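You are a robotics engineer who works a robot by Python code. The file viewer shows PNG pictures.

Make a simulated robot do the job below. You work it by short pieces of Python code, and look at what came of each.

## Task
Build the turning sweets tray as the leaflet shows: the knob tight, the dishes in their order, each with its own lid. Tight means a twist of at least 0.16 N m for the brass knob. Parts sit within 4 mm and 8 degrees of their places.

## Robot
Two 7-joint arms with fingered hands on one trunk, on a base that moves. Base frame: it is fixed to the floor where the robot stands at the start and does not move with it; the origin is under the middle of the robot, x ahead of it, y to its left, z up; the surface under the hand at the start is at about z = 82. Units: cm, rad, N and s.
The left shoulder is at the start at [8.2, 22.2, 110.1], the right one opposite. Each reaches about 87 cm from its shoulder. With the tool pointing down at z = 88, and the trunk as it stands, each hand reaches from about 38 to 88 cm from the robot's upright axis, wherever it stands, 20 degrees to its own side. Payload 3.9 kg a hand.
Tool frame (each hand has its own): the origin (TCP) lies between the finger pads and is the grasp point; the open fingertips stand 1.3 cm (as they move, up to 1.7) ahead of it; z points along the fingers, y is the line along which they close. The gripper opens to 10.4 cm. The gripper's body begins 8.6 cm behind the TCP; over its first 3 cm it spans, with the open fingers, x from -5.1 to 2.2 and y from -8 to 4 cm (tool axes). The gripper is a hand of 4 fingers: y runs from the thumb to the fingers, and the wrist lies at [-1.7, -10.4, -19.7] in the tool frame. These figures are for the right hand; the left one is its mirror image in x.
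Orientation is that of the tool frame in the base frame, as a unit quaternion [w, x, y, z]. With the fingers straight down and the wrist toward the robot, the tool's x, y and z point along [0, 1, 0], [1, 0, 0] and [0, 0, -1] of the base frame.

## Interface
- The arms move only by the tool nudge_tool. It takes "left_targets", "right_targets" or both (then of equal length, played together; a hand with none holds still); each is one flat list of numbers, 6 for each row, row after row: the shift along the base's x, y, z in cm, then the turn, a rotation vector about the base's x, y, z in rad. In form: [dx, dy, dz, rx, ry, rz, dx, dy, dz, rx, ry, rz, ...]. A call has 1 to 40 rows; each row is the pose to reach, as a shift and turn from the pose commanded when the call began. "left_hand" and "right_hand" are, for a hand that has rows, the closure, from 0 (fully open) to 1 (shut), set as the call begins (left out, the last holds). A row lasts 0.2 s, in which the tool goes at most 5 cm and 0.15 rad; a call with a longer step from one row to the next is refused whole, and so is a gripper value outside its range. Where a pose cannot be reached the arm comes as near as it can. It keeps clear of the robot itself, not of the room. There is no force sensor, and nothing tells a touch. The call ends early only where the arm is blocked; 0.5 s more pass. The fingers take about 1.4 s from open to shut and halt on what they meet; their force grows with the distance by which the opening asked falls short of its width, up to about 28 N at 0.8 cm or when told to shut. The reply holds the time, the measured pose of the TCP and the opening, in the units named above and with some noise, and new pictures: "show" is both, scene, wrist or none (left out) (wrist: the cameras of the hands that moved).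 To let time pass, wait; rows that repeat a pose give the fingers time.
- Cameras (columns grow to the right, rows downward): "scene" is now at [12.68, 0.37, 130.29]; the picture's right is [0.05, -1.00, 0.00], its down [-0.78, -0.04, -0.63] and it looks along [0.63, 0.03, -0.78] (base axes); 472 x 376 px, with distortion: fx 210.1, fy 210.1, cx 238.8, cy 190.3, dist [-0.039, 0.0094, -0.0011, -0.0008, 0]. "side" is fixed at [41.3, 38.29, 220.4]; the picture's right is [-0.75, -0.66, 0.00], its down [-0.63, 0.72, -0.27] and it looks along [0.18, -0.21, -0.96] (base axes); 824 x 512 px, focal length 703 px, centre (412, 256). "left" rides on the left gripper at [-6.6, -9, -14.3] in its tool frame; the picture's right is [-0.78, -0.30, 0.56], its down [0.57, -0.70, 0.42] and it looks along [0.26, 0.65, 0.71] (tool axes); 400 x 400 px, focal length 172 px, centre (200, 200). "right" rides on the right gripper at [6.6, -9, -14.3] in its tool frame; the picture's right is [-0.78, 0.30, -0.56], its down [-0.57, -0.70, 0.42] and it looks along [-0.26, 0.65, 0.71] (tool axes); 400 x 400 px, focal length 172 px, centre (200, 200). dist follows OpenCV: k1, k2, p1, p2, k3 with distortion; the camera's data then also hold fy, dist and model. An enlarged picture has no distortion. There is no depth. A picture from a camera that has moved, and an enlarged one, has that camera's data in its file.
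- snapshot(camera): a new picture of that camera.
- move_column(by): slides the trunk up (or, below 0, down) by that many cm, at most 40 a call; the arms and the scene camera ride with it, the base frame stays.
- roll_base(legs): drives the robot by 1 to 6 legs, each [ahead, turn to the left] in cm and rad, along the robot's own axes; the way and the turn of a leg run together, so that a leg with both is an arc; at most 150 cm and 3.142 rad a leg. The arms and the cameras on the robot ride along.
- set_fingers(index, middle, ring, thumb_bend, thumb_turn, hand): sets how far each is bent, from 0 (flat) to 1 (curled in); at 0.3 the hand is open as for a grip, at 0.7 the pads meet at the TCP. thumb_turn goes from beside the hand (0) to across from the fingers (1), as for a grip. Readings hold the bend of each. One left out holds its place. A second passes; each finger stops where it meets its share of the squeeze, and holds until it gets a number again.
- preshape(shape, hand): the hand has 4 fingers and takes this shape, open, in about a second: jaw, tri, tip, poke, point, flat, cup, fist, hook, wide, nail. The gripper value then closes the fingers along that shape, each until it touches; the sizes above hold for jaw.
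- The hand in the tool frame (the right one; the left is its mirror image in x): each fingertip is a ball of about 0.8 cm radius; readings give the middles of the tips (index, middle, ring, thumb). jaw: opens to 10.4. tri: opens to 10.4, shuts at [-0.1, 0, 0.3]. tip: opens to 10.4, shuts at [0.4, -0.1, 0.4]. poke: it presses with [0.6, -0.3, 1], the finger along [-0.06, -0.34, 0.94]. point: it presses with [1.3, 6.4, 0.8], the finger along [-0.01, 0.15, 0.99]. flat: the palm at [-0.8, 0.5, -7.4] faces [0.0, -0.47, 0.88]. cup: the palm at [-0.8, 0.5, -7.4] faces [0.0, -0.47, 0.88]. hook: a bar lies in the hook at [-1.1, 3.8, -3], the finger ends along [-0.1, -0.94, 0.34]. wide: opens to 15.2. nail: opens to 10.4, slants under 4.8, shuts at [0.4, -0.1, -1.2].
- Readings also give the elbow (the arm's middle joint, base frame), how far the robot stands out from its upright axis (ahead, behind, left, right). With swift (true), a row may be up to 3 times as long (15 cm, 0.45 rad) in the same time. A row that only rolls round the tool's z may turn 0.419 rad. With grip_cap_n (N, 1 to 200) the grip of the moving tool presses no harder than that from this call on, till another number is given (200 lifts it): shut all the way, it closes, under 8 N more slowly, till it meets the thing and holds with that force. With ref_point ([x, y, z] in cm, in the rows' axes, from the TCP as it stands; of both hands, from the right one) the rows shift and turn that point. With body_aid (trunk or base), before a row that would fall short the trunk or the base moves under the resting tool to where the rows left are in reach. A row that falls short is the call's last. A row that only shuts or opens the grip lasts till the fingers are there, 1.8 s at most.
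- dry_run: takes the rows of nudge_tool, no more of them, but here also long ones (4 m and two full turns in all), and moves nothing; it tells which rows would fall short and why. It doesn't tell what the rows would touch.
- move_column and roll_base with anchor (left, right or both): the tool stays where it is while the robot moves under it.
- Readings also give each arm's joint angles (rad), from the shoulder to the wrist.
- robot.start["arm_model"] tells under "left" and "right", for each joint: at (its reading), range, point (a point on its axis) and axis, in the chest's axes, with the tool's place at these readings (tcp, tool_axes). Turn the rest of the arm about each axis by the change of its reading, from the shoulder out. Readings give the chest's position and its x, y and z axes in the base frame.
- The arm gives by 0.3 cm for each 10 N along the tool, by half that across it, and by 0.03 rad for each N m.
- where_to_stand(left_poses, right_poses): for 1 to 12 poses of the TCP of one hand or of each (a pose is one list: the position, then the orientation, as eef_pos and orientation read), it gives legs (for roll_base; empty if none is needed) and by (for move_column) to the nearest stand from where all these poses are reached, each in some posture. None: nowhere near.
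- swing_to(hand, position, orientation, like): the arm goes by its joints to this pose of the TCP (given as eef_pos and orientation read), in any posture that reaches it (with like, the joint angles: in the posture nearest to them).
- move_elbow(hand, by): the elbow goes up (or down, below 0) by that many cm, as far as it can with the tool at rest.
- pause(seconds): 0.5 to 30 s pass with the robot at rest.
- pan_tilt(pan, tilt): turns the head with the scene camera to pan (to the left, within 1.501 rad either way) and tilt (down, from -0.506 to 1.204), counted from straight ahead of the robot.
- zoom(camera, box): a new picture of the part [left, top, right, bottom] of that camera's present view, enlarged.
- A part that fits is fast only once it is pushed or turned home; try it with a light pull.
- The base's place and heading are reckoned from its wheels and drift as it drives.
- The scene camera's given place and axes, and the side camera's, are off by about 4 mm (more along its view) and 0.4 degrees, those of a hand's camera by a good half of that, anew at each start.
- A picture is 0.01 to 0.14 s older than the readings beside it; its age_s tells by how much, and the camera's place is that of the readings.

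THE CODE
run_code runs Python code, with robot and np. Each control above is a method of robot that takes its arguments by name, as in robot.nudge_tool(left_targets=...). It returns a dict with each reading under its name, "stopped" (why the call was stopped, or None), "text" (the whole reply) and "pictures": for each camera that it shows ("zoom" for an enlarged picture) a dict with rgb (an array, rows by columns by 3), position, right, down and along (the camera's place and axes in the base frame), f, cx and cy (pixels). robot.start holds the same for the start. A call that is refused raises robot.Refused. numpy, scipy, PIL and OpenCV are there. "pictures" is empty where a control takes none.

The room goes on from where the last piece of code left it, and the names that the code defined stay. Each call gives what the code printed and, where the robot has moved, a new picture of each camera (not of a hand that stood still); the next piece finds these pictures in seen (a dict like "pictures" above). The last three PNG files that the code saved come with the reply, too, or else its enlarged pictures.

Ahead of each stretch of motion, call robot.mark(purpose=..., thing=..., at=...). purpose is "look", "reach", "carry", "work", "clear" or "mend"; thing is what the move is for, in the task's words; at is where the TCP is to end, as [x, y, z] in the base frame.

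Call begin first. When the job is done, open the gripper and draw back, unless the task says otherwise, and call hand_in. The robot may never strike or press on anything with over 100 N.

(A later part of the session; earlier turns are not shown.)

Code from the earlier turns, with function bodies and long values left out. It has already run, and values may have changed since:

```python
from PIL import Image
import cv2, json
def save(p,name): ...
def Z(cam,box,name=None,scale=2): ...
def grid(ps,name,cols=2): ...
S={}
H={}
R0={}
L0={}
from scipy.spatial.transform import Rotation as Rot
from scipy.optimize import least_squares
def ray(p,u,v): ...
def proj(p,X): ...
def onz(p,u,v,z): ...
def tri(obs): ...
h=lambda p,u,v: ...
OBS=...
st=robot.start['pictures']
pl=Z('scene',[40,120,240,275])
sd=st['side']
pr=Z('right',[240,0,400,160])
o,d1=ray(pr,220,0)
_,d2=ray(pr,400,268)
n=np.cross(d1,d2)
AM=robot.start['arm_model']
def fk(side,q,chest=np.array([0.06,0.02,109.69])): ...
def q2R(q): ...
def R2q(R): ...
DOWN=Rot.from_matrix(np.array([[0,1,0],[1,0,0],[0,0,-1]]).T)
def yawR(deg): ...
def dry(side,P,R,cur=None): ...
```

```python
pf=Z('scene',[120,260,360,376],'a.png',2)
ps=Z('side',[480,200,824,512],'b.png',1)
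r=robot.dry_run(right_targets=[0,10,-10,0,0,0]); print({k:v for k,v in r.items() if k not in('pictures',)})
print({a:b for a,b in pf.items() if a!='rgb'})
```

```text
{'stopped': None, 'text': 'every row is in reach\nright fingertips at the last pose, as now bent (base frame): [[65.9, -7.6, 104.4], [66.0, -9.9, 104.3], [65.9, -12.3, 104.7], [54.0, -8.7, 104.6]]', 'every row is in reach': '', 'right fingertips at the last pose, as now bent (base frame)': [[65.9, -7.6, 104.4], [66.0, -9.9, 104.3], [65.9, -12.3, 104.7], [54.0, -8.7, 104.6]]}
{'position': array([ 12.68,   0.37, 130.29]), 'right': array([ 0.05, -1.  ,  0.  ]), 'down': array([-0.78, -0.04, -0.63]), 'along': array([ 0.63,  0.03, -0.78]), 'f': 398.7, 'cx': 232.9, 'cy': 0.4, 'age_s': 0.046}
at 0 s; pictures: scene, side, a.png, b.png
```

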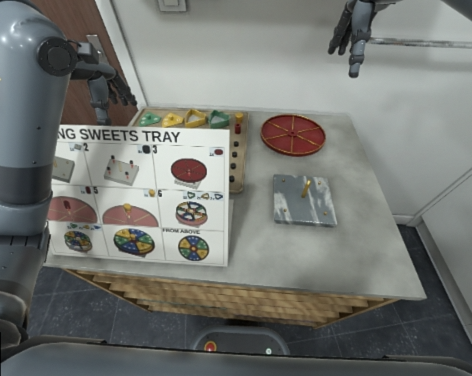

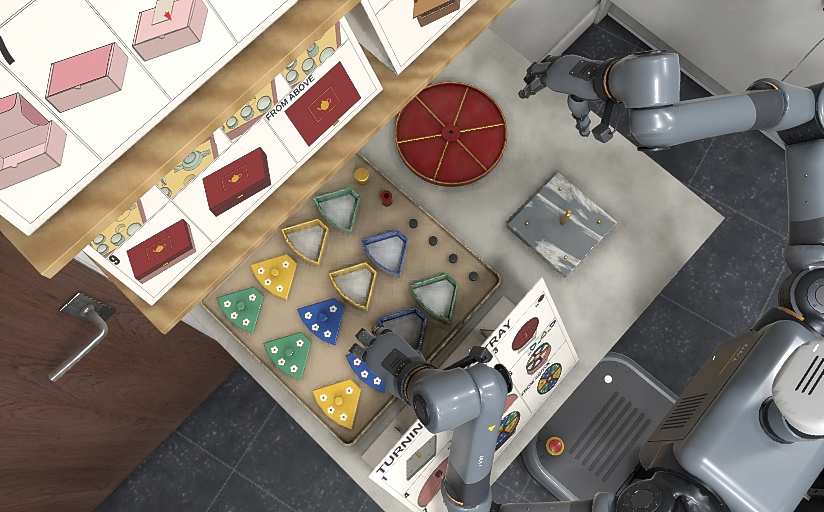

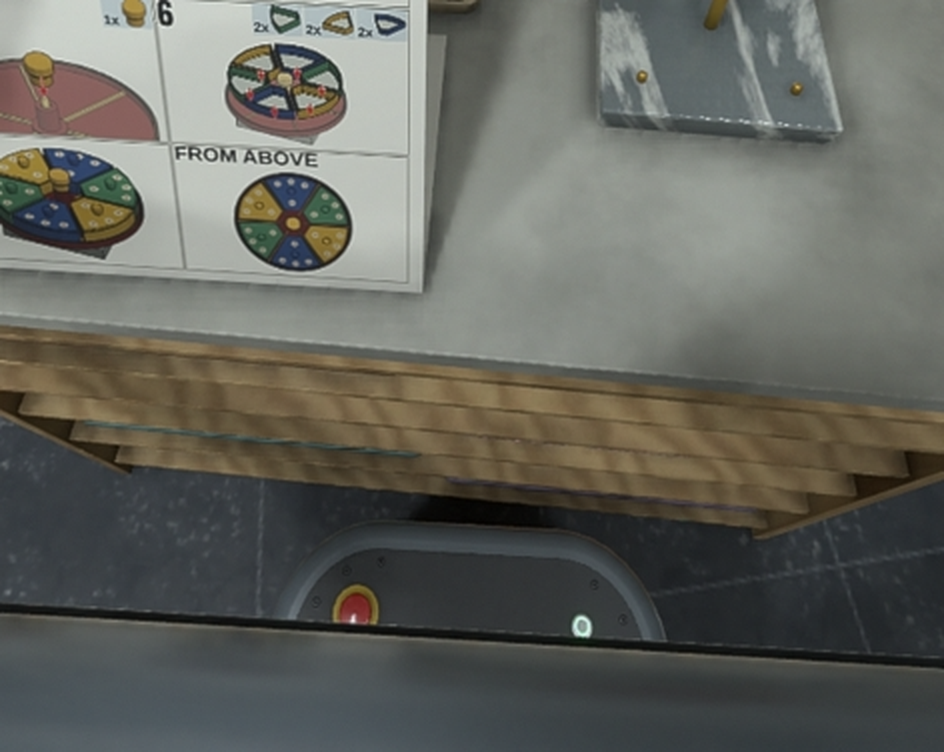

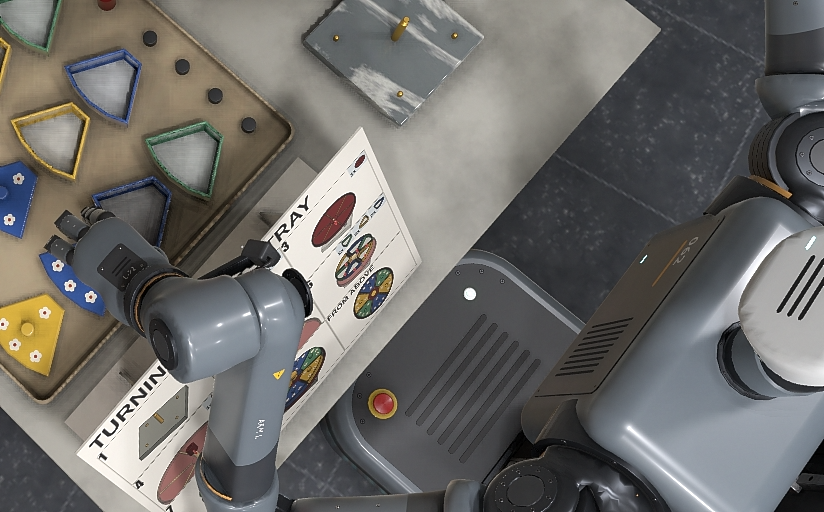

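```python
print('cab floor',onz(pf,65,236,0),onz(pf,377.5,269,0))
print('table edge',onz(pf,0,160,82),onz(pf,236,179,82),onz(pf,470,203,82))
print('estop',*tri([(pf,178,303),(ps,383,403)]),'lamp',*tri([(pf,291,313),(ps,470,294)]))
for z in (15,20,25,30): print(z,onz(pf,235,261,z))
print(robot.where_to_stand(right_poses=[[86.2,3.5,85]+R2q(yawR(15)),[43,-21,85]+R2q(yawR(0))])['text'])
```

```text
cab floor [29.25 48.94  0.  ] [ 25.58 -38.39   0.  ]
table edge [26.13 28.42 82.  ] [25.34  0.62 82.  ] [ 24.06 -25.28  82.  ]
estop [14.85 11.62 29.7 ] [0.17 0.17] lamp [ 14.56 -11.17  29.68] [0.11 0.11]
15 [24.09  0.4  15.  ]
20 [23.59  0.4  20.  ]
25 [23.1  0.4 25. ]
30 [22.6  0.4 30. ]
legs: [[0.0, 1.571]]
by: 0.0
at 0 s; pictures: scene, side
```

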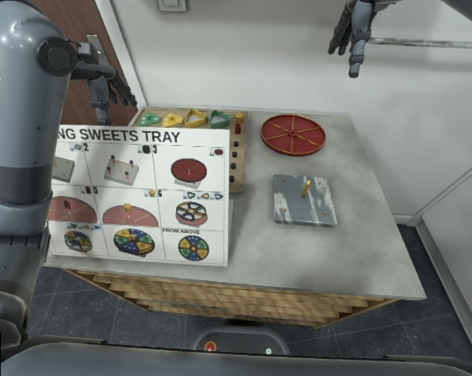

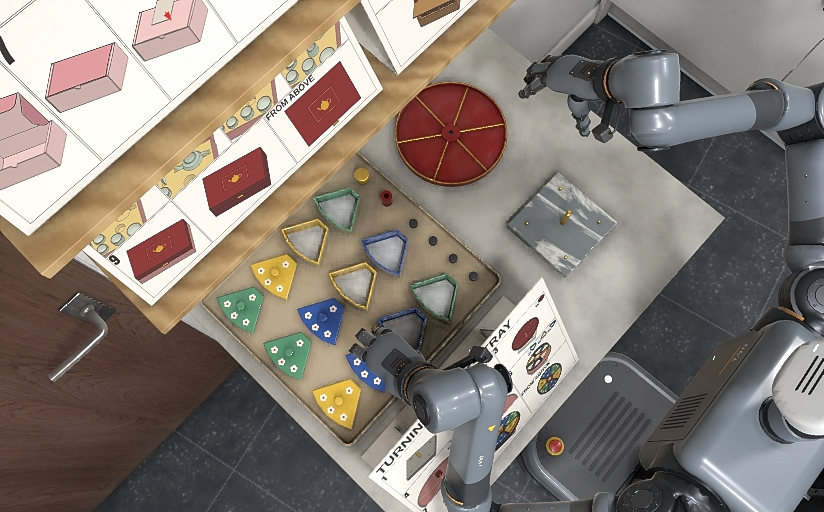

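```python
for uv in [(287,612),(300,575),(330,540),(380,522),(470,521),(560,527),(610,548),(645,590),(665,640)]:
    print(uv,onz(pf,uv[0]/2,uv[1]/2,25))
for uv in [(327,415),(335,440),(360,475),(385,497),(470,249),(495,252),(530,278),(583,320)]:
    print('side',uv,onz(ps,*uv,25))
Z('scene',[318,10,388,80],'a.png',2)
H['hub']=Z('scene',[275,120,311,148],'b.png',2)
R0['plat']=Z('right',[105,165,195,255],'c.png',2)
```

```text
(287, 612) [14.26 19.21 25.  ]
(300, 575) [17.45 18.41 25.  ]
(330, 540) [20.71 15.67 25.  ]
(380, 522) [22.62 10.38 25.  ]
(470, 521) [23.19  0.4  25.  ]
(560, 527) [23.1  -9.57 25.  ]
(610, 548) [ 21.44 -14.98  25.  ]
(645, 590) [ 17.91 -18.45  25.  ]
(665, 640) [ 13.83 -20.12  25.  ]
side (327, 415) [19.76 18.56 25.  ]
side (335, 440) [16.34 20.75 25.  ]
side (360, 475) [ 9.94 22.32 25.  ]
side (385, 497) [ 4.85 22.31 25.  ]
side (470, 249) [ 18.51 -18.53  25.  ]
side (495, 252) [ 15.02 -20.91  25.  ]
side (530, 278) [  7.98 -21.26  25.  ]
side (583, 320) [ -2.77 -21.43  25.  ]
at 0 s; pictures: a.png, b.png, c.png
```

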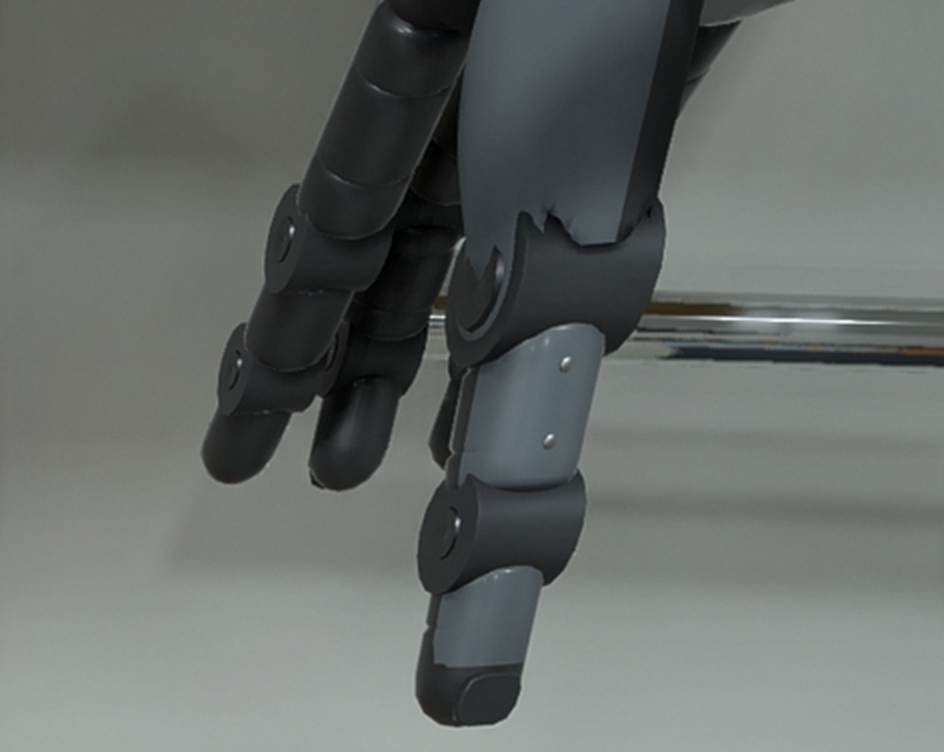

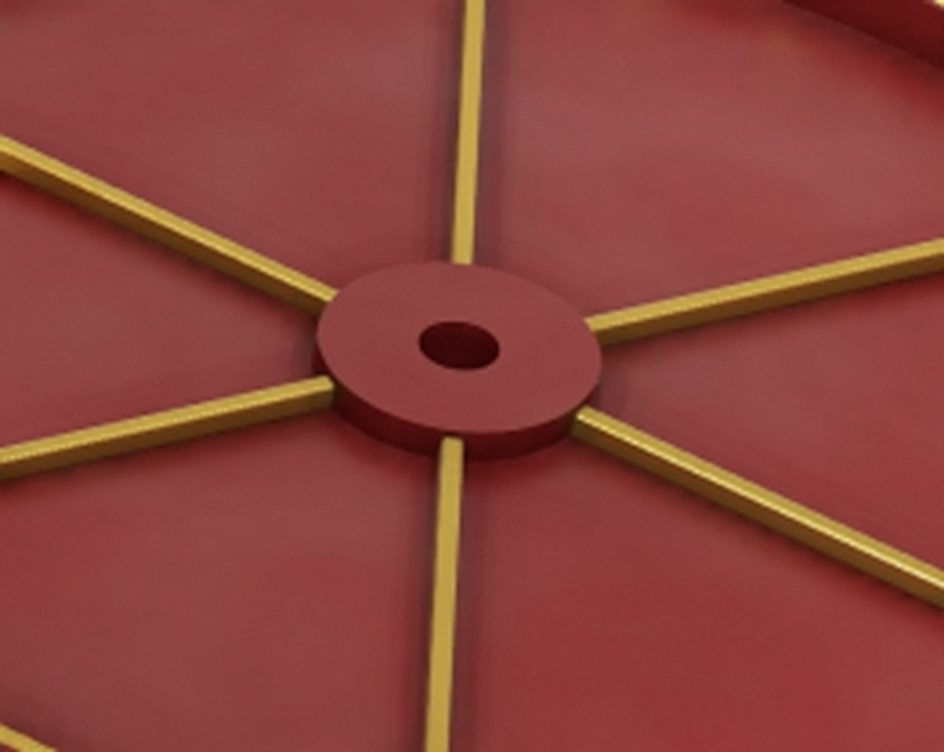

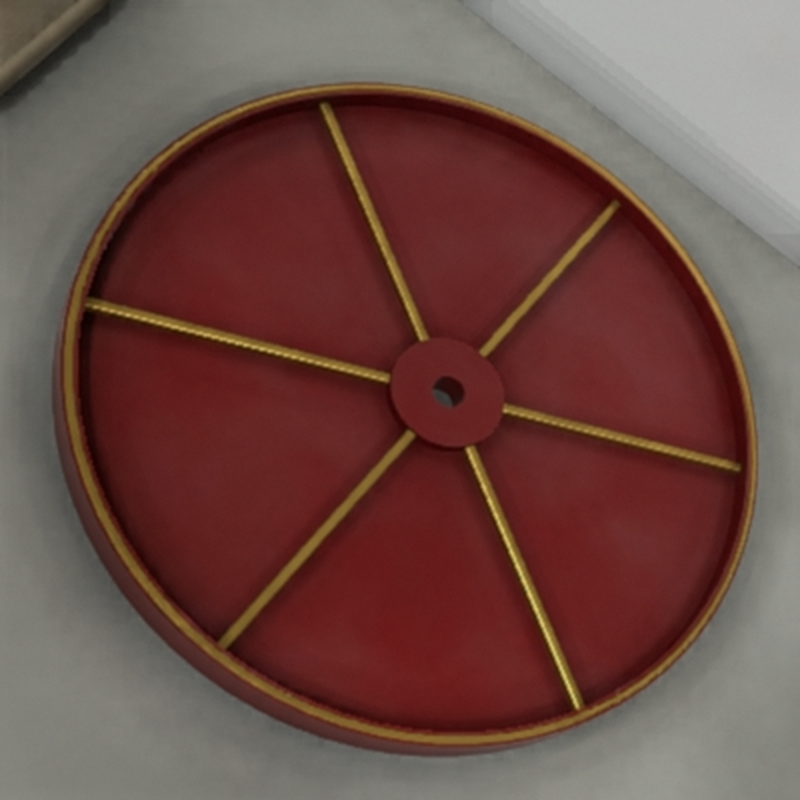

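```python
def overlay(p,pts,name,scale=1,col=(0,255,0),lab=None,r=3):
    im=np.ascontiguousarray(np.array(Image.fromarray(p['rgb']).resize((p['rgb'].shape[1]*scale,p['rgb'].shape[0]*scale),Image.LANCZOS)))
    for i,X in enumerate(pts):
        u,v=proj(p,X)*scale
        cv2.circle(im,(int(round(u*16)),int(round(v*16))),r*16,col,1,cv2.LINE_AA,4)
        if lab: cv2.putText(im,str(lab[i]),(int(u)+5,int(v)),cv2.FONT_HERSHEY_SIMPLEX,0.45,col,1)
    if name: Image.fromarray(im).save(name)
    return im
pa=Z('side',[500,20,824,240])
P_,t_,R_=fk('right',robot.start['right_joint angles'])
tips=[np.array(robot.start['right_eef_pos'])+R_@np.array(x) for x in robot.start['right_fingertips']]
overlay(pa,list(P_)+[t_,st['right']['position']]+tips,'a.png',lab=list(range(1,8))+['tcp','cam','i','m','r','t'])
print(pa['f'])
pb=Z('side',[330,300,640,512])
P_,t_,R_=fk('left',robot.start['left_joint angles'])
tips=[np.array(robot.start['left_eef_pos'])+R_@np.array(x) for x in robot.start['left_fingertips']]
overlay(pb,list(P_)+[t_,st['left']['position']]+tips,'b.png',lab=list(range(1,8))+['tcp','cam','i','m','r','t']);print(pb['f'])
m=AM['right']
for i in range(7): print(i+1,m['point'][i],m['axis'][i])
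def lineclose(p,a,q,b):
    A=np.array([a,-np.array(b)]).T; s=np.linalg.lstsq(A,np.array(q)-p,rcond=None)[0]; return np.array(p)+s[0]*np.array(a),np.array(q)+s[1]*np.array(b)
for i in range(6): print(i+1,i+2,*lineclose(m['point'][i],m['axis'][i],m['point'][i+1],m['axis'][i+1]))
```

```text
1636.9
1698.7
1 [6.98, -15.36, 0.01] [-0.0001, -0.9553, 0.2955]
2 [9.02, -21.76, 1.78] [-0.0956, -0.2941, -0.951]
3 [14.02, -28.66, 3.41] [0.5762, -0.7954, 0.1881]
4 [27.69, -42.99, 8.53] [-0.4617, -0.1269, 0.8779]
5 [34.93, -35.78, 13.38] [0.4552, 0.8155, 0.3573]
6 [49.49, -20.44, 24.69] [0.6511, -0.5786, 0.4912]
7 [52.8, -20.44, 20.29] [0.6022, -0.0002, -0.7984]
1 2 [  6.98 -21.7    1.97] [  9.02 -21.76   1.78]
2 3 [  9.02 -21.76   1.78] [  9.02 -21.76   1.78]
3 4 [ 25.68 -44.76   7.22] [ 27.69 -42.99   8.53]
4 5 [ 27.69 -42.99   8.53] [ 29.96 -44.68   9.48]
5 6 [ 45.48 -16.88  21.66] [ 45.48 -16.88  21.66]
6 7 [ 49.49 -20.44  24.69] [ 49.48 -20.44  24.69]
at 0 s; pictures: a.png, b.png
```

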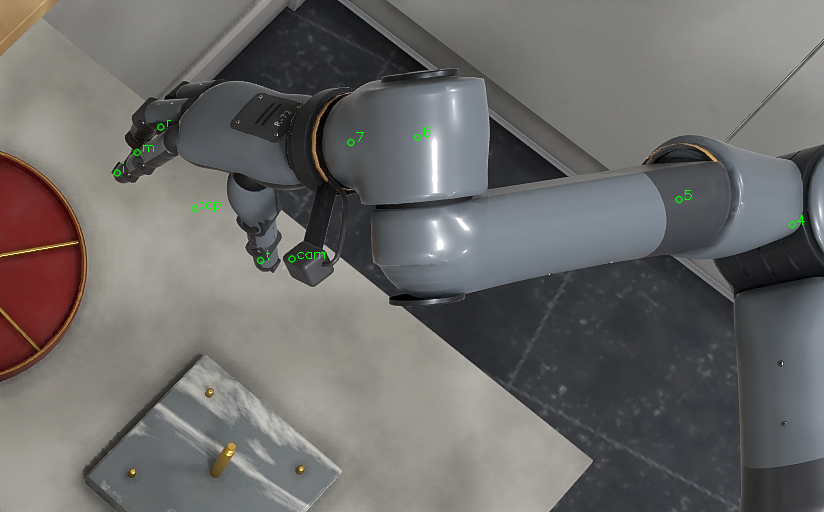

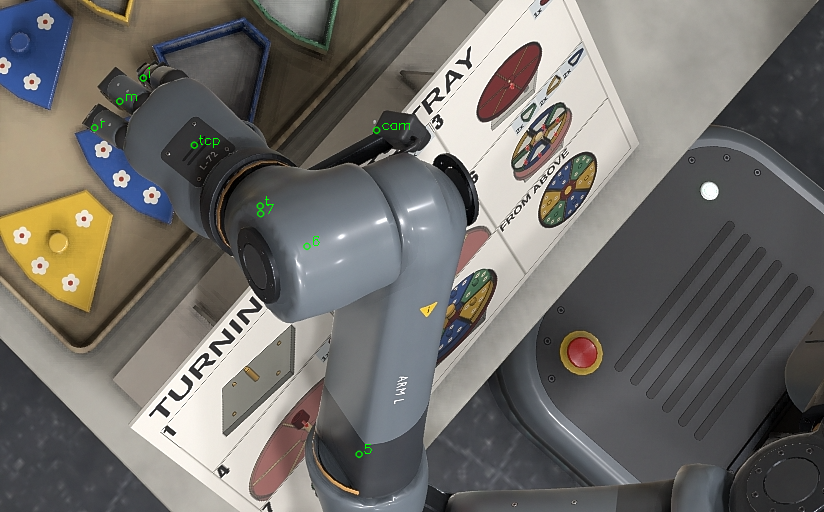

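```python
def _prep(side):
    m=AM[side]; A=np.array(m['axis'],float); A/=np.linalg.norm(A,axis=1)[:,None]; P=np.array(m['point'],float)
    e3,_=lineclose(P[2],A[2],P[3],A[3]); _,e5=lineclose(P[3],A[3],P[4],A[4]); w5,_=lineclose(P[4],A[4],P[5],A[5])
    K=np.array([[[0,-a[2],a[1]],[a[2],0,-a[0]],[-a[1],a[0],0]] for a in A])
    U,_,Vt=np.linalg.svd(np.array(m['tool_axes']).T)
    return dict(A=A,P=P,K=K,K2=K@K,at=np.array(m['at']),lo=np.array(m['range'])[:,0],hi=np.array(m['range'])[:,1],tcp=np.array(m['tcp']),Rt=U@Vt,e3=e3,e5=e5,w5=w5)
KM={s:_prep(s) for s in('left','right')}
def stand(x=0.06,y=0.02,th=0,z=109.69): return (np.array([x,y,z],float),Rot.from_euler('z',th,degrees=True).as_matrix())
def FK(side,q,C):
    m=KM[side]; R=C[1].copy(); t=C[0].copy(); Ps=[];As=[];T=[]
    for i in range(7):
        Ps.append(R@m['P'][i]+t); As.append(R@m['A'][i]); d=q[i]-m['at'][i]
        Ri=np.eye(3)+np.sin(d)*m['K'][i]+(1-np.cos(d))*m['K2'][i]
        t=R@(m['P'][i]-Ri@m['P'][i])+t; R=R@Ri; T.append((R,t))
    return dict(P=np.array(Ps),A=np.array(As),p=R@m['tcp']+t,R=R@m['Rt'],T=T)
def JAC(f): return np.vstack([np.cross(f['A'],f['p']-f['P']).T,f['A'].T*30])
def ERR(f,p,R): return np.r_[p-f['p'],30*Rot.from_matrix(R@f['R'].T).as_rotvec()]
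def IK(side,q0,C,p,R,it=40):
    m=KM[side]; q=np.array(q0,float); R=R.as_matrix() if isinstance(R,Rot) else R; p=np.asarray(p,float)
    for _ in range(it):
        f=FK(side,q,C); e=ERR(f,p,R)
        if np.linalg.norm(e)<0.02: break
        J=JAC(f); dq=J.T@np.linalg.solve(J@J.T+2*np.eye(6),e)
        at=((q<=m['lo']+0.021)&(dq<0))|((q>=m['hi']-0.021)&(dq>0))
        if at.any(): J=J*(~at); dq=J.T@np.linalg.solve(J@J.T+2*np.eye(6),e)
        s=np.abs(dq).max(); q=np.clip(q+dq*min(1,0.3/max(s,1e-9)),m['lo']+0.02,m['hi']-0.02)
    return q,np.linalg.norm(ERR(FK(side,q,C),p,R))
def spheres(side,q,C,gap=3):
    m=KM[side]; f=FK(side,q,C); T=f['T']; X=lambda i,p:T[i][0]@p+T[i][1]
    e3=X(2,m['e3']); e5=X(3,m['e5']); w5=X(4,m['w5']); w6=f['P'][5]; u=(w5-w6)/np.linalg.norm(w5-w6)
    sx=1 if side=='right' else -1; L=lambda a:f['p']+f['R']@(np.array(a)*[sx,1,1])
    segs=[('up',f['P'][1],e3,4.3,8),('elb',f['P'][3],f['P'][3],6,1),('fore',e5,w5,3.9,12),('wrist',w5+0.8*u,w6-0.5*u,4.6,4),('hand',w6,L([-1.5,0,-9]),4,5),('cam',L([7,-10,-15.4]),L([3,-8,-15]),2.2,3),
      ('fing',L([1,4,-6]),L([1,gap/2+1.5,-2]),1.3,2),('fing',L([-3.7,4,-6]),L([-3.5,gap/2+1.5,-2]),1.3,2),('thumb',L([0,-5,-9]),L([0,-gap/2-1.5,-2]),1.4,3)]
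    Cs=[];Rs=[];N=[]
    for n,a,b,r,k in segs:
        for s in np.linspace(0,1,k): Cs.append(a+(b-a)*s);Rs.append(r);N.append(n)
    return np.array(Cs),np.array(Rs),N
LA=np.array([28.6,3.45,83.0]); LU=np.array([43.6,3.4,108.6])-LA; LV=np.array([0.55,41.5,0])
def d_leaf(X):
    d=X-LA; a=np.clip(d@LU/(LU@LU),0,1); b=np.clip(d@LV/(LV@LV),0,1)
    return np.linalg.norm(d-a[:,None]*LU-b[:,None]*LV,axis=1)
def d_box(X,lo,hi): return np.linalg.norm(np.maximum(0,np.maximum(np.array(lo)-X,X-np.array(hi))),axis=1)
def clear(side,q,C,gap=3):
    X,r,N=spheres(side,q,C,gap); Xs=X.copy(); Xs[:,0]-=0.042*X[:,1]
    big=np.array([n not in('fing','thumb') for n in N])
    D={'leaf':d_leaf(X)-r,'shelf':d_box(Xs,[72.2,-60,131.3],[95,52,200])-r,'wall':91.5-Xs[:,0]-r,'table':np.where(big,d_box(Xs,[25,-41,0],[95,49,88])-r,99)}
    k=min(D,key=lambda k:D[k].min()); i=D[k].argmin()
    return round(float(D[k][i]),1),k,N[i]
C0=stand()
qL=np.array(robot.start['left_joint angles']); qR=np.array(robot.start['right_joint angles'])
print(clear('left',qL,C0),clear('right',qR,C0))
def sols(side,C,p,R,n=30,seed=0,q0=None):
    rng=np.random.default_rng(seed); m=KM[side]; out=[]
    for k in range(n):
        s=(m['at'] if q0 is None else q0)+rng.normal(size=7)*0.7
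        q,e=IK(side,np.clip(s,m['lo']+.1,m['hi']-.1),C,p,R)
        if e<0.1: out.append(q)
    return out
import time; t0=time.time()
for q in sols('right',C0,[71.7,4,84],yawR(45),12): print(q,FK('right',q,C0)['P'][3],clear('right',q,C0))
print(time.time()-t0)
```

```text
(1.9, 'table', 'elb') (9.6, 'shelf', 'hand')
[ 1.3   0.46 -1.18  1.14  1.28 -0.88  0.15] [ 37.24 -25.64 105.35] (1.0, 'table', 'hand')
[ 1.5   0.52 -1.52  1.15  1.55 -0.7   0.19] [ 37.9  -25.45 110.55] (1.0, 'table', 'hand')
[ 1.31  0.47 -1.21  1.14  1.29 -0.87  0.15] [ 37.31 -25.69 105.71] (1.0, 'table', 'hand')
[ 1.18  0.38 -0.95  1.12  1.09 -1.    0.08] [ 36.47 -24.47 101.95] (1.0, 'table', 'hand')
[ 1.42  0.5  -1.39  1.15  1.44 -0.77  0.19] [ 37.73 -25.77 108.62] (1.0, 'table', 'hand')
[ 1.31  0.47 -1.2   1.14  1.29 -0.87  0.15] [ 37.31 -25.68 105.69] (1.0, 'table', 'hand')
[ 1.16  0.35 -0.89  1.11  1.04 -1.04  0.06] [ 36.21 -23.97 101.09] (1.0, 'table', 'hand')
[ 1.6   0.51 -1.68  1.15  1.71 -0.61  0.18] [ 37.98 -24.53 113.12] (1.0, 'table', 'hand')
[ 1.64  0.5  -1.75  1.15  1.79 -0.57  0.17] [ 37.96 -23.97 114.15] (1.0, 'table', 'hand')
[ 1.41  0.5  -1.37  1.15  1.42 -0.78  0.18] [ 37.68 -25.8  108.22] (1.0, 'table', 'hand')
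[ 1.29  0.46 -1.17  1.14  1.26 -0.89  0.15] [ 37.2  -25.57 105.11] (1.0, 'table', 'hand')
0.09375619888305664
at 0 s; pictures: none, as the robot has not moved
```

```python
L0['d']=Z('left',[285,165,365,245],'a.png',2)
L0['l']=Z('left',[200,185,285,285],'b.png',2)
S['d']=Z('side',[290,225,470,350],'c.png',1)
```

```text
at 0 s; pictures: a.png, b.png, c.png
```

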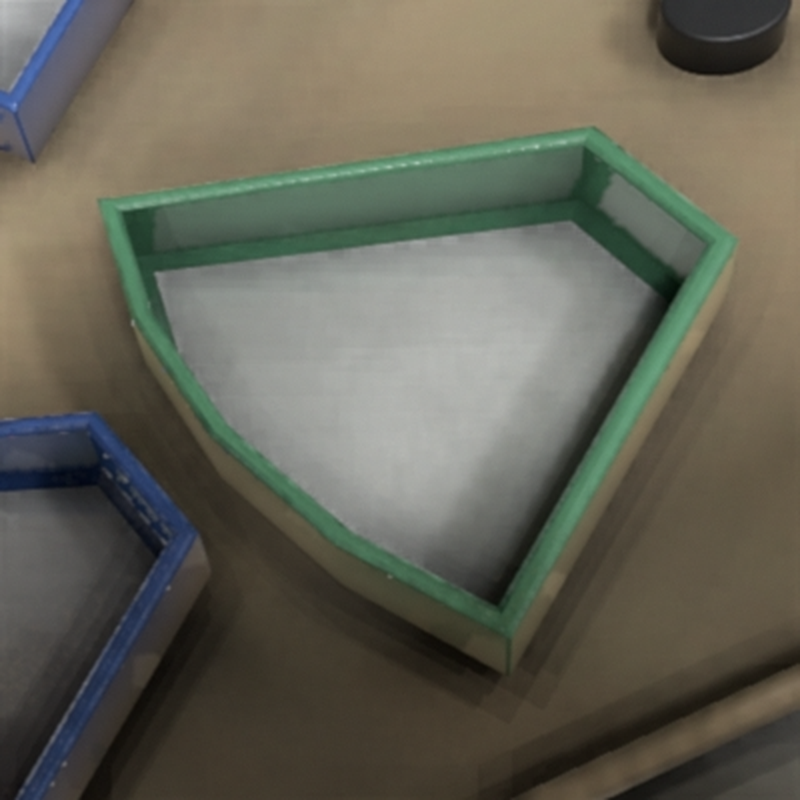

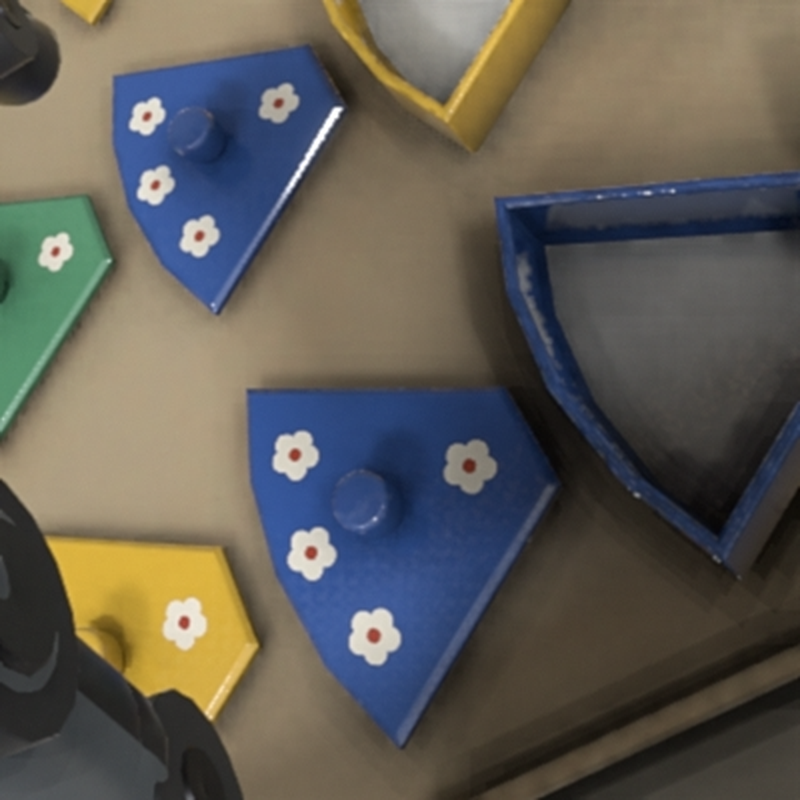

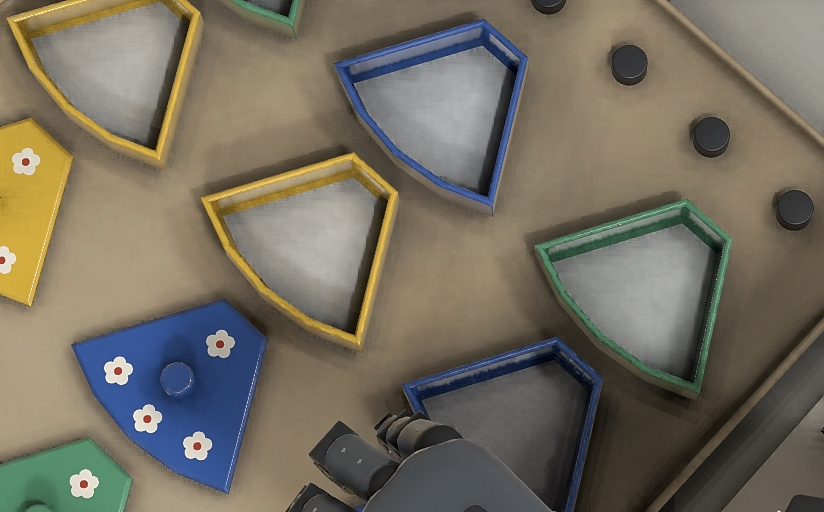

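```python
G=[tri([h(L0['d'],*a),(S['d'],*b)]) for a,b in [((98,199),(534,246)),((594,126),(687,199)),((739,240),(732,240)),((511,634),(699,390)),((507,675),(694,399))]]
for g in G: print(*g)
G=np.array([g[0] for g in G]); print([np.linalg.norm(G[i]-G[(i+1)%4]).round(2) for i in range(4)])
Ld=[tri([h(L0['l'],*a),(S['d'],*b)]) for a,b in [((114,76),(72,344)),((308,45),(224,299)),((341,104),(267,336)),((214,308),(229,490)),((189,131),(178,378)),((279,103),(220,344))]]
for g in Ld: print(*g)
print('knob dia',34/S['d']['f']*np.dot(Ld[4][0]-S['d']['position'],S['d']['along']), 'cap',37/S['d']['f']*np.dot(np.array([60.5,4.2,83.5])-S['d']['position'],S['d']['along']))
for uv in [(98,199),(133,322),(215,447),(340,553),(511,634)]: print(onz(L0['d'],uv[0]/2,uv[1]/2,G[0][2]))
```

```text
[62.81 14.71 86.2 ] [0.3 0.3]
[59.08  7.9  85.26] [0.34 0.34]
[56.17  7.93 85.01] [0.32 0.32]
[52.42 14.86 85.92] [0.39 0.39]
[52.49 14.91 83.56] [0.35 0.35]
[np.float64(7.82), np.float64(2.92), np.float64(7.93), np.float64(10.4)]
[76.47 32.54 84.42] [0.22 0.22]
[72.5  26.15 84.44] [0.25 0.25]
[69.61 26.18 84.78] [0.28 0.28]
[65.9  32.69 85.04] [0.17 0.17]
[71.09 30.53 86.19] [0.25 0.25]
[71.08 27.89 84.68] [0.23 0.23]
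knob dia 1.605846657259835 cap 1.8257519962511712
[62.82 15.01 86.2 ]
[60.24 16.12 86.2 ]
[57.39 16.59 86.2 ]
[54.75 16.31 86.2 ]
[52.41 15.31 86.2 ]
at 0 s; pictures: none, as the robot has not moved
```

```python
for i in range(4):
    r=robot.snapshot(camera='right'); p=r['pictures']['right']
    print(r.get('time'),r.get('right_eef_pos'),r.get('right_orientation'),np.array(p['position']).tolist(),np.array(p['along']).tolist())
print(r['text'])
print(st['right']['position'].tolist(),st['right']['right'].tolist(),st['right']['down'].tolist(),st['right']['along'].tolist(), robot.start['right_orientation'])
import inspect
print([m for m in dir(robot) if not m.startswith('_')])
```

```text
None None None [50.92, -12.17, 129.19] [0.6477, -0.2646, -0.7144]
None None None [50.92, -12.17, 129.19] [0.6477, -0.2646, -0.7144]
None None None [50.92, -12.17, 129.19] [0.6477, -0.2646, -0.7144]
None None None [50.92, -12.17, 129.19] [0.6477, -0.2646, -0.7144]
taken
[50.92, -12.17, 129.19] [0.2961, -0.7765, 0.5561] [-0.7019, -0.5718, -0.4246] [0.6477, -0.2646, -0.7144] [0.0, 0.708, 0.706, 0.0]
['Refused', 'start']
at 0 s; pictures: none, as the robot has not moved
```

```python
CAMS=['scene','side','right','left']
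PRI={'scene':(np.radians(.3),[.25,.25,.45]),'side':(np.radians(.3),[.25,.25,.5]),'right':(np.radians(.17),[.15,.15,.2]),'left':(np.radians(.17),[.15,.15,.2])}
CAL={c:np.zeros(6) for c in CAMS}
def corr(p,c=None,x=None):
    c=c or p['cam']; x=CAL[c] if x is None else x
    M=np.array([p['right'],p['down'],p['along']]).T; U,_,Vt=np.linalg.svd(M); M=U@Vt
    M2=M@Rot.from_rotvec(x[:3]).as_matrix()
    q=dict(p); q.update(position=np.array(p['position'])+M@x[3:],right=M2[:,0],down=M2[:,1],along=M2[:,2]); return q
for D,c in((S,'side'),(H,'scene'),(R0,'right'),(L0,'left')):
    for p in D.values(): p['cam']=c
def Z(cam,box,name=None,scale=2):
    p=robot.zoom(camera=cam,box=[float(b) for b in box])['pictures']['zoom']; p['cam']=cam
    if name:
        im=Image.fromarray(p['rgb']); im=im.resize((im.width*scale,im.height*scale),Image.LANCZOS); im.save(name)
    return p
OBS['hub'].append(h(R0['plat'],448,391))
for n,a,b in [('G2a',(98,199),(534,246)),('G2b',(594,126),(687,199)),('G2c',(739,240),(732,240)),('G2d',(511,634),(699,390))]: OBS[n]=[h(L0['d'],*a),(S['d'],*b)]
OBS['B1f']=[h(L0['l'],279,103),(S['d'],220,344)]
for n,a,b,c in [('rib0',(456,54),(753,309),(739,467)),('rib1',(609,210),(763,513),(579,709)),('rib2',(538,407),(452,578),(221,644)),('rib3',(312,446),(163,437),(87,302)),('rib4',(158,288),(187,246),(324,103)),('rib5',(234,90),(471,187),(618,203))]:
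    OBS[n]=[(S['plat'],*a),h(H['plat'],*b),h(R0['plat'],*c)]
OBS['ribx']=[OBS['rib0'][0]]; del OBS['ribx']
for k in range(6): print(k,*tri(OBS['rib%d'%k]))
```

```text
0 [ 82.98 -27.52  83.11] [0.14 0.34 0.24]
1 [ 71.53 -25.75  83.26] [0.19 0.48 0.3 ]
2 [ 67.39 -15.14  83.63] [0.13 0.34 0.24]
3 [74.4  -6.35 83.31] [0.13 0.22 0.1 ]
4 [85.78 -7.74 83.15] [0.16 0.37 0.25]
5 [ 90.1  -18.48  83.17] [0.14 0.38 0.25]
at 0 s; pictures: none, as the robot has not moved
```

```python
FIX={}   # name -> (xyz, sigma) known points, e.g. fingertips
def BA(OBS,verbose=True,sig=0.035,keys=None):
    names=[k for k in OBS if (len(OBS[k])>1 or k in FIX)]
    X0=[FIX[k][0] if k in FIX else tri([(corr(p),u,v) for p,u,v in OBS[k]])[0] for k in names]
    views={}
    for k in names:
        for p,u,v in OBS[k]: views.setdefault((p['cam'],tuple(np.round(p['position'],3)),tuple(np.round(p['along'],4))),len(views))
    vi=lambda p:views[(p['cam'],tuple(np.round(p['position'],3)),tuple(np.round(p['along'],4)))]
    nv=len(views); vc=[k[0] for k in views]; rep={}
    I=[];V=[];UV=[]
    for i,k in enumerate(names):
        for p,u,v in OBS[k]: I.append(i);V.append(vi(p));UV.append([(u-p['cx'])/p['f'],(v-p['cy'])/p['f']]);rep[vi(p)]=p
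    I=np.array(I);V=np.array(V);UV=np.array(UV)
    Ms=[];Ps=[]
    for j in range(nv):
        p=rep[j]; U,_,Vt=np.linalg.svd(np.array([p['right'],p['down'],p['along']]).T); Ms.append(U@Vt);Ps.append(p['position'])
    Ms=np.array(Ms);Ps=np.array(Ps); ci=np.array([CAMS.index(c) for c in vc])
    vs=np.array([[1e-6]*3+[1e-4]*3 if c=='side' else [VS[0]]*3+[VS[1]]*3 for c in vc])
    ps_=np.array([[PRI[c][0]]*3+PRI[c][1] for c in CAMS])
    def res(x,full=False):
        cal=x[:24].reshape(4,6); vw=x[24:24+6*nv].reshape(nv,6); X=x[24+6*nv:].reshape(-1,3)
        o=cal[ci]*ps_[ci]+vw*vs; M2=Ms@Rot.from_rotvec(o[:,:3]).as_matrix(); P2=Ps+np.einsum('nij,nj->ni',Ms,o[:,3:])
        d=np.einsum('nji,nj->ni',M2[V],X[I]-P2[V]); e=(d[:,:2]/d[:,2:]-UV)*d[:,2:]
        if full: return e,o
        fx=[(X[i]-FIX[k][0])/FIX[k][1] for i,k in enumerate(names) if k in FIX]
        return np.concatenate([e.ravel()/sig,cal.ravel(),vw.ravel()]+fx)
    x0=np.r_[(np.array([CAL[c] for c in CAMS])/ps_).ravel(),np.zeros(6*nv),np.ravel(X0)]
    s=least_squares(res,x0,loss='soft_l1',f_scale=2.5); e,o=res(s.x,True)
    for j,c in enumerate(CAMS): CAL[c]=s.x[6*j:6*j+6]*ps_[j]
    X=s.x[24+6*nv:].reshape(-1,3); cov=np.linalg.inv(s.jac.T@s.jac); sd_=np.sqrt(np.diag(cov))[24+6*nv:].reshape(-1,3)
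    for i,k in enumerate(names):
        PT[k]=X[i]
        if verbose and (keys is None or k in keys): print(k,X[i],'+-',sd_[i],'res',np.linalg.norm(e[I==i],axis=1))
    for c in CAMS: print(c,np.degrees(CAL[c][:3]),CAL[c][3:])
    global VOFF; VOFF={k:o[j] for k,j in views.items()}
PT={}; VS=[0.001,0.04]
BA(OBS)
```

```text
pFL [ 53.79 -10.89  85.03] +- [0.16 0.16 0.24] res [0.   0.01 0.01]
pFR [ 53.26 -21.25  85.1 ] +- [0.16 0.18 0.25] res [0.04 0.02 0.04]
pNL [ 43.39 -10.38  85.03] +- [0.15 0.15 0.24] res [0.02 0.01 0.02]
pNR [ 42.87 -20.78  85.05] +- [0.16 0.18 0.24] res [0. 0. 0.]
sp [ 48.34 -15.84  91.1 ] +- [0.15 0.16 0.22] res [0.01 0.   0.01]
knob [85.98  3.47 85.7 ] +- [0.25 0.16 0.26] res [0.03 0.06 0.06 0.03]
slv [79.03  3.71 85.82] +- [0.22 0.15 0.25] res [0.02 0.02 0.   0.03]
c1 [71.52  3.94 83.71] +- [0.2  0.15 0.25] res [0.04 0.02 0.02 0.02]
c2 [66.01  4.1  83.73] +- [0.18 0.14 0.25] res [0.02 0.   0.01 0.02]
c3 [60.53  4.27 83.75] +- [0.17 0.14 0.25] res [0.04 0.02 0.02 0.01]
c4 [55.03  4.4  83.66] +- [0.16 0.14 0.25] res [0.02 0.01 0.01]
hub [ 78.83 -16.71  83.34] +- [0.23 0.19 0.27] res [0.01 0.01 0.02]
G2a [63.09 14.62 85.46] +- [0.18 0.15 0.27] res [0.03 0.04]
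G2b [59.04  8.01 85.45] +- [0.17 0.15 0.28] res [0.01 0.01]
G2c [56.06  8.15 85.56] +- [0.16 0.15 0.3 ] res [0.02 0.03]
G2d [52.59 14.74 84.98] +- [0.17 0.16 0.42] res [0.03 0.03]
B1f [71.69 28.   83.46] +- [0.21 0.18 0.27] res [0.01 0.01]
rib0 [ 83.11 -27.46  83.04] +- [0.25 0.22 0.29] res [0.02 0.05 0.05]
rib1 [ 71.62 -25.65  83.23] +- [0.21 0.21 0.27] res [0.03 0.12 0.05]
rib2 [ 67.49 -15.01  83.64] +- [0.19 0.17 0.26] res [0.08 0.03 0.03]
rib3 [74.54 -6.2  83.31] +- [0.21 0.16 0.26] res [0.03 0.16 0.08]
rib4 [85.98 -7.65 83.1 ] +- [0.25 0.17 0.28] res [0.04 0.02 0.05]
rib5 [ 90.3  -18.43  83.09] +- [0.28 0.2  0.29] res [0.01 0.02 0.02]
scene [-0.08  0.12  0.07] [ 0.02 -0.18 -0.16]
side [ 0.01 -0.15  0.15] [-0.01  0.16 -0.49]
right [ 0.11 -0.11  0.24] [-0.12 -0.05  0.05]
left [-0.08  0.17 -0.11] [ 0.14 -0.07 -0.07]
at 0 s; pictures: none, as the robot has not moved
```

```python
from scipy.spatial.transform import Slerp
LAST=dict(robot.start); LOG=[]
CMD={s:(np.array(robot.start[s+'_eef_pos'],float),q2R(robot.start[s+'_orientation'])) for s in('left','right')}
def upd(r):
    LAST.update({k:v for k,v in r.items() if k!='pictures'}); LOG.append({k:v for k,v in r.items() if k not in('pictures','text')}); return r
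def meas(s): return np.array(LAST[s+'_eef_pos'],float),q2R(LAST[s+'_orientation'])
def chest(): return (np.array(LAST['chest position'],float),np.array(LAST['chest axes'],float).T)
def qs(s): return np.array(LAST[s+'_joint angles'],float)
def tipsW(s):
    p,R=meas(s); return p+R.apply(np.array(LAST[s+'_fingertips']))
def rep(s):
    p,R=meas(s); cp,cR=CMD[s]
    print(s,'t',LAST['time'],'stop',LAST['stopped'],'pos',p,'err',p-cp,'rot err',np.round((R*cR.inv()).as_rotvec()*1000,0),'mrad w',LAST[s+'_width'],'q',qs(s),'elb',LAST[s+'_elbow'],'chest z',LAST['chest position'][2],'clr',clear(s,qs(s),chest()))
    print('   tips',LAST[s+'_fingertips'],'bend',LAST[s+'_bend'])
def path(p0,R0_,wps,v=3.5,w=0.11,blend=3.0,v0=1.0,v1=0.5,acc=1.2,n=None):
    """dense corner-rounded path through waypoints [(p,R)], returns list of (p,R) rows"""
    P=[np.array(p0,float)]+[np.array(a,float) for a,_ in wps]; Rs=[R0_]+[b for _,b in wps]
    K=v/w
    L=[max(np.linalg.norm(P[i+1]-P[i]),K*(Rs[i+1]*Rs[i].inv()).magnitude(),1e-6) for i in range(len(P)-1)]
    s=np.r_[0,np.cumsum(L)]; sl=Slerp(s,Rot.concatenate(Rs)); P=np.array(P)
    lin=lambda t:(np.array([np.interp(t,s,P[:,k]) for k in range(3)]),sl(np.clip(t,0,s[-1])))
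    def at(t):
        for i in range(1,len(s)-1):
            b=min(blend,L[i-1]/2,L[i]/2)
            if abs(t-s[i])<b:
                u=(t-s[i]+b)/(2*b); pa,Ra=lin(s[i]-b+u*b); pb,Rb=lin(s[i]+u*b)
                return pa+(pb-pa)*u,Rot.from_rotvec((Rb*Ra.inv()).as_rotvec()*u)*Ra
        return lin(t)
    g=np.linspace(0,s[-1],400); gm=(g[1:]+g[:-1])/2
    vel=np.minimum(v,np.minimum(np.sqrt((v0*.5)**2+2*acc*gm),np.sqrt((v1*.5)**2+2*acc*.5*(s[-1]-gm))))
    T=np.r_[0,np.cumsum(np.diff(g)/vel)]; N=n or int(np.ceil(T[-1]))
    return [at(np.interp(T[-1]*(k+1)/N,T,g)) for k in range(N)]
def flat(s,rows):
    p0,R0_=CMD[s]; return [float(x) for p,R in rows for x in np.r_[p-p0,(R*R0_.inv()).as_rotvec()]]
def sim(s,rows,q=None,C=None,show=False,gap=3):
    q=qs(s) if q is None else q; C=C or chest(); worst=(99,);em=0
    for k,(p,R) in enumerate(rows):
        q,e=IK(s,q,C,p,R); c=clear(s,q,C,gap); em=max(em,e)
        if c[0]<worst[0]: worst=c+(k,)
        if show: print(k,p,q,FK(s,q,C)['P'][3],c,round(e,2))
    return q,worst,round(em,2),FK(s,q,C)['P'][3]
def play(s,rows,hand=None,quiet=False,**kw):
    a={s+'_targets':flat(s,rows)}
    if hand is not None: a[s+'_hand']=float(hand)
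    r=upd(robot.nudge_tool(**a,**kw)); CMD[s]=rows[-1]
    if r['stopped'] or 'short' in r['text']: print('!!',r['text'][:600])
    if not quiet: rep(s)
    return r
def plan(s,wps,**k): return path(*CMD[s],wps,**k)
def dryr(s,rows): return robot.dry_run(**{s+'_targets':flat(s,rows)})['text']
def clear(side,q,C,gap=3):
    X,r,N=spheres(side,q,C,gap); Xs=X.copy(); Xs[:,0]-=0.042*X[:,1]
    big=np.array([n not in('fing','thumb','hand') for n in N])
    D={'leaf':d_leaf(X)-r,'shelf':d_box(Xs,[72.2,-60,131.3],[95,52,200])-r,'wall':91.5-Xs[:,0]-r,'table':np.where(big,d_box(Xs,[25,-41,0],[95,49,85])-r,99)}
    k=min(D,key=lambda k:D[k].min()); i=D[k].argmin()
    return round(float(D[k][i]),1),k,N[i]
robot.mark(purpose='reach',thing='first black cap',at=[71.5,3.9,83.8])
upd(robot.preshape(shape='tri',hand='right')); rep('right'); rep('left')
for c,yw in(('c1',20),('c2',45),('c3',50),('c4',60),('c4',90),('c4',135)):
    rows=plan('right',[(np.r_[PT[c][:2]+[3,-6],98],yawR(yw)),(np.r_[PT[c][:2],90],yawR(yw)),(np.r_[PT[c][:2],83.8],yawR(yw))])
    print(c,yw,len(rows),sim('right',rows))
```

```text
right t 0.9 stop None pos [ 60.09 -18.69 114.76] err [ 0.   -0.01  0.  ] rot err [0. 0. 0.] mrad w 10.36 q [ 1.48  1.25 -0.85  1.9   1.36 -1.58  0.95] elb [27.5, -43.05, 118.13] chest z 109.69 clr (9.6, 'shelf', 'hand')
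   tips [[1.23, 5.95, 0.34], [-1.1, 5.95, 0.51], [-3.01, -0.67, -5.17], [0.01, -6.03, 0.13]] bend [0.3, 0.3, 0.93, 0.3, 0.98]
left t 0.9 stop None pos [ 53.24  28.89 104.94] err [0. 0. 0.] rot err [0. 0. 0.] mrad w 10.36 q [ 0.62  0.78  0.05  2.19  0.81 -2.01  0.57] elb [25.39, 41.08, 95.82] chest z 109.69 clr (3.2, 'leaf', 'fore')
   tips [[-1.21, 5.84, 0.35], [1.04, 5.99, 0.44], [3.54, 5.98, -0.07], [0.07, -5.92, 0.1]] bend [0.3, 0.3, 0.3, 0.3, 0.98]
c1 20 17 (array([ 1.3 ,  0.47, -1.27,  1.25,  0.92, -0.98,  0.84]), (9.2, 'shelf', 'wrist', 6), np.float64(0.02), array([ 37.16, -25.81, 105.07]))
c2 45 16 (array([ 1.21,  0.61, -1.18,  1.48,  1.11, -0.92,  0.37]), (6.9, 'leaf', 'wrist', 11), np.float64(0.02), array([ 35.91, -30.36, 104.12]))
c3 50 17 (array([ 1.15,  0.71, -1.18,  1.72,  1.07, -0.94,  0.41]), (3.6, 'leaf', 'wrist', 12), np.float64(0.02), array([ 34.59, -33.46, 103.62]))
c4 60 18 (array([ 1.09,  0.78, -1.16,  1.9 ,  1.12, -0.95,  0.3 ]), (2.8, 'leaf', 'wrist', 13), np.float64(0.02), array([ 33.29, -35.79, 103.22]))
c4 90 23 (array([ 1.11,  0.69, -1.03,  1.69,  1.58, -1.08, -0.49]), (5.2, 'leaf', 'wrist', 19), np.float64(0.01), array([ 34.38, -33.36, 102.77]))
c4 135 30 (array([ 1.23,  0.41, -0.96,  1.21,  1.84, -1.59, -1.37]), (8.6, 'shelf', 'wrist', 16), np.float64(0.01), array([ 36.91, -24.86, 103.57]))
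at 1 s; pictures: scene, side
```

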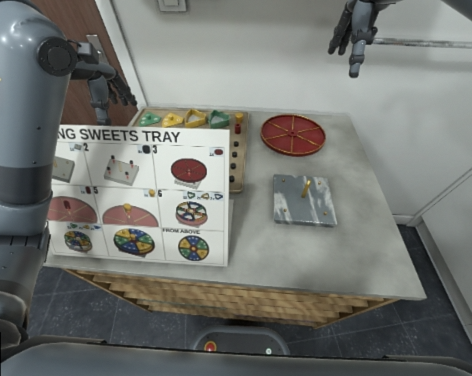

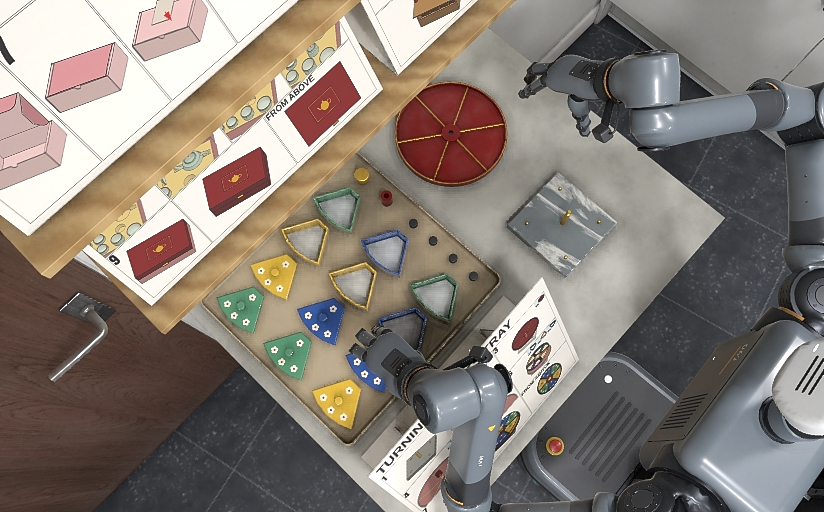

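```python
rows=plan('right',[(np.r_[PT['c1'][:2]+[-1,-3],96],yawR(20)),(np.r_[PT['c1'][:2],88],yawR(20))],blend=5)
qp=sim('right',rows); print(qp,dryr('right',rows))
play('right',rows,hand=0.66)
def box_for(cam,X,half_cm,p=None):
    p=p or robot.snapshot(camera=cam)['pictures'][cam]; p=corr(p,cam); X=np.atleast_2d(X); c=X.mean(0)
    d=c-p['position']; z=d@p['along']; xy=np.array([d@p['right'],d@p['down']])/z
    if 'dist' in p: r2=xy@xy; xy=xy*(1+p['dist'][0]*r2+p['dist'][1]*r2*r2)
    u,v=xy*p['f']+[p['cx'],p['cy']]; Hh,W=p['rgb'].shape[:2]; hv=max(half_cm*p['f']/z,Hh/12); hu=hv*W/Hh
    hu=min(hu,W/2); hv=min(hv,Hh/2); u=np.clip(u,hu,W-hu); v=np.clip(v,hv,Hh-hv)
    return [u-hu,v-hv,u+hu,v+hv]
def look(cam,X,half,name=None,scale=2): return Z(cam,box_for(cam,X,half),name,scale)
V1=look('right',[71.5,3.9,85],6,'a.png'); V1b=look('right',[80,5,85],7,'b.png'); V1s=look('scene',CMD['right'][0]-[0,0,1],6,'c.png')
```

```text
(array([ 1.35,  0.5 , -1.24,  1.28,  0.98, -1.04,  0.82]), (8.5, 'leaf', 'wrist', 10), np.float64(0.02), array([ 37.47, -26.19, 107.08])) every row is in reach
right fingertips at the last pose, as now bent (base frame): [[76.5, 7.0, 87.7], [77.4, 4.9, 87.6], [71.8, 0.8, 93.1], [65.8, 1.8, 87.9]]
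right t 4.3 stop None pos [71.41  3.73 87.91] err [-0.11 -0.21 -0.09] rot err [-2.  1. -4.] mrad w 3.5 q [ 1.35  0.5  -1.24  1.29  0.98 -1.04  0.82] elb [37.05, -26.45, 107.3] chest z 109.65 clr (9.3, 'leaf', 'wrist')
   tips [[0.9, 2.49, 0.43], [-1.09, 2.67, 0.41], [-3.03, -0.73, -5.44], [0.04, -2.55, 0.25]] bend [0.56, 0.56, 0.95, 0.57, 1.0]
at 4 s; pictures: scene, right, side, a.png, b.png, c.png
```

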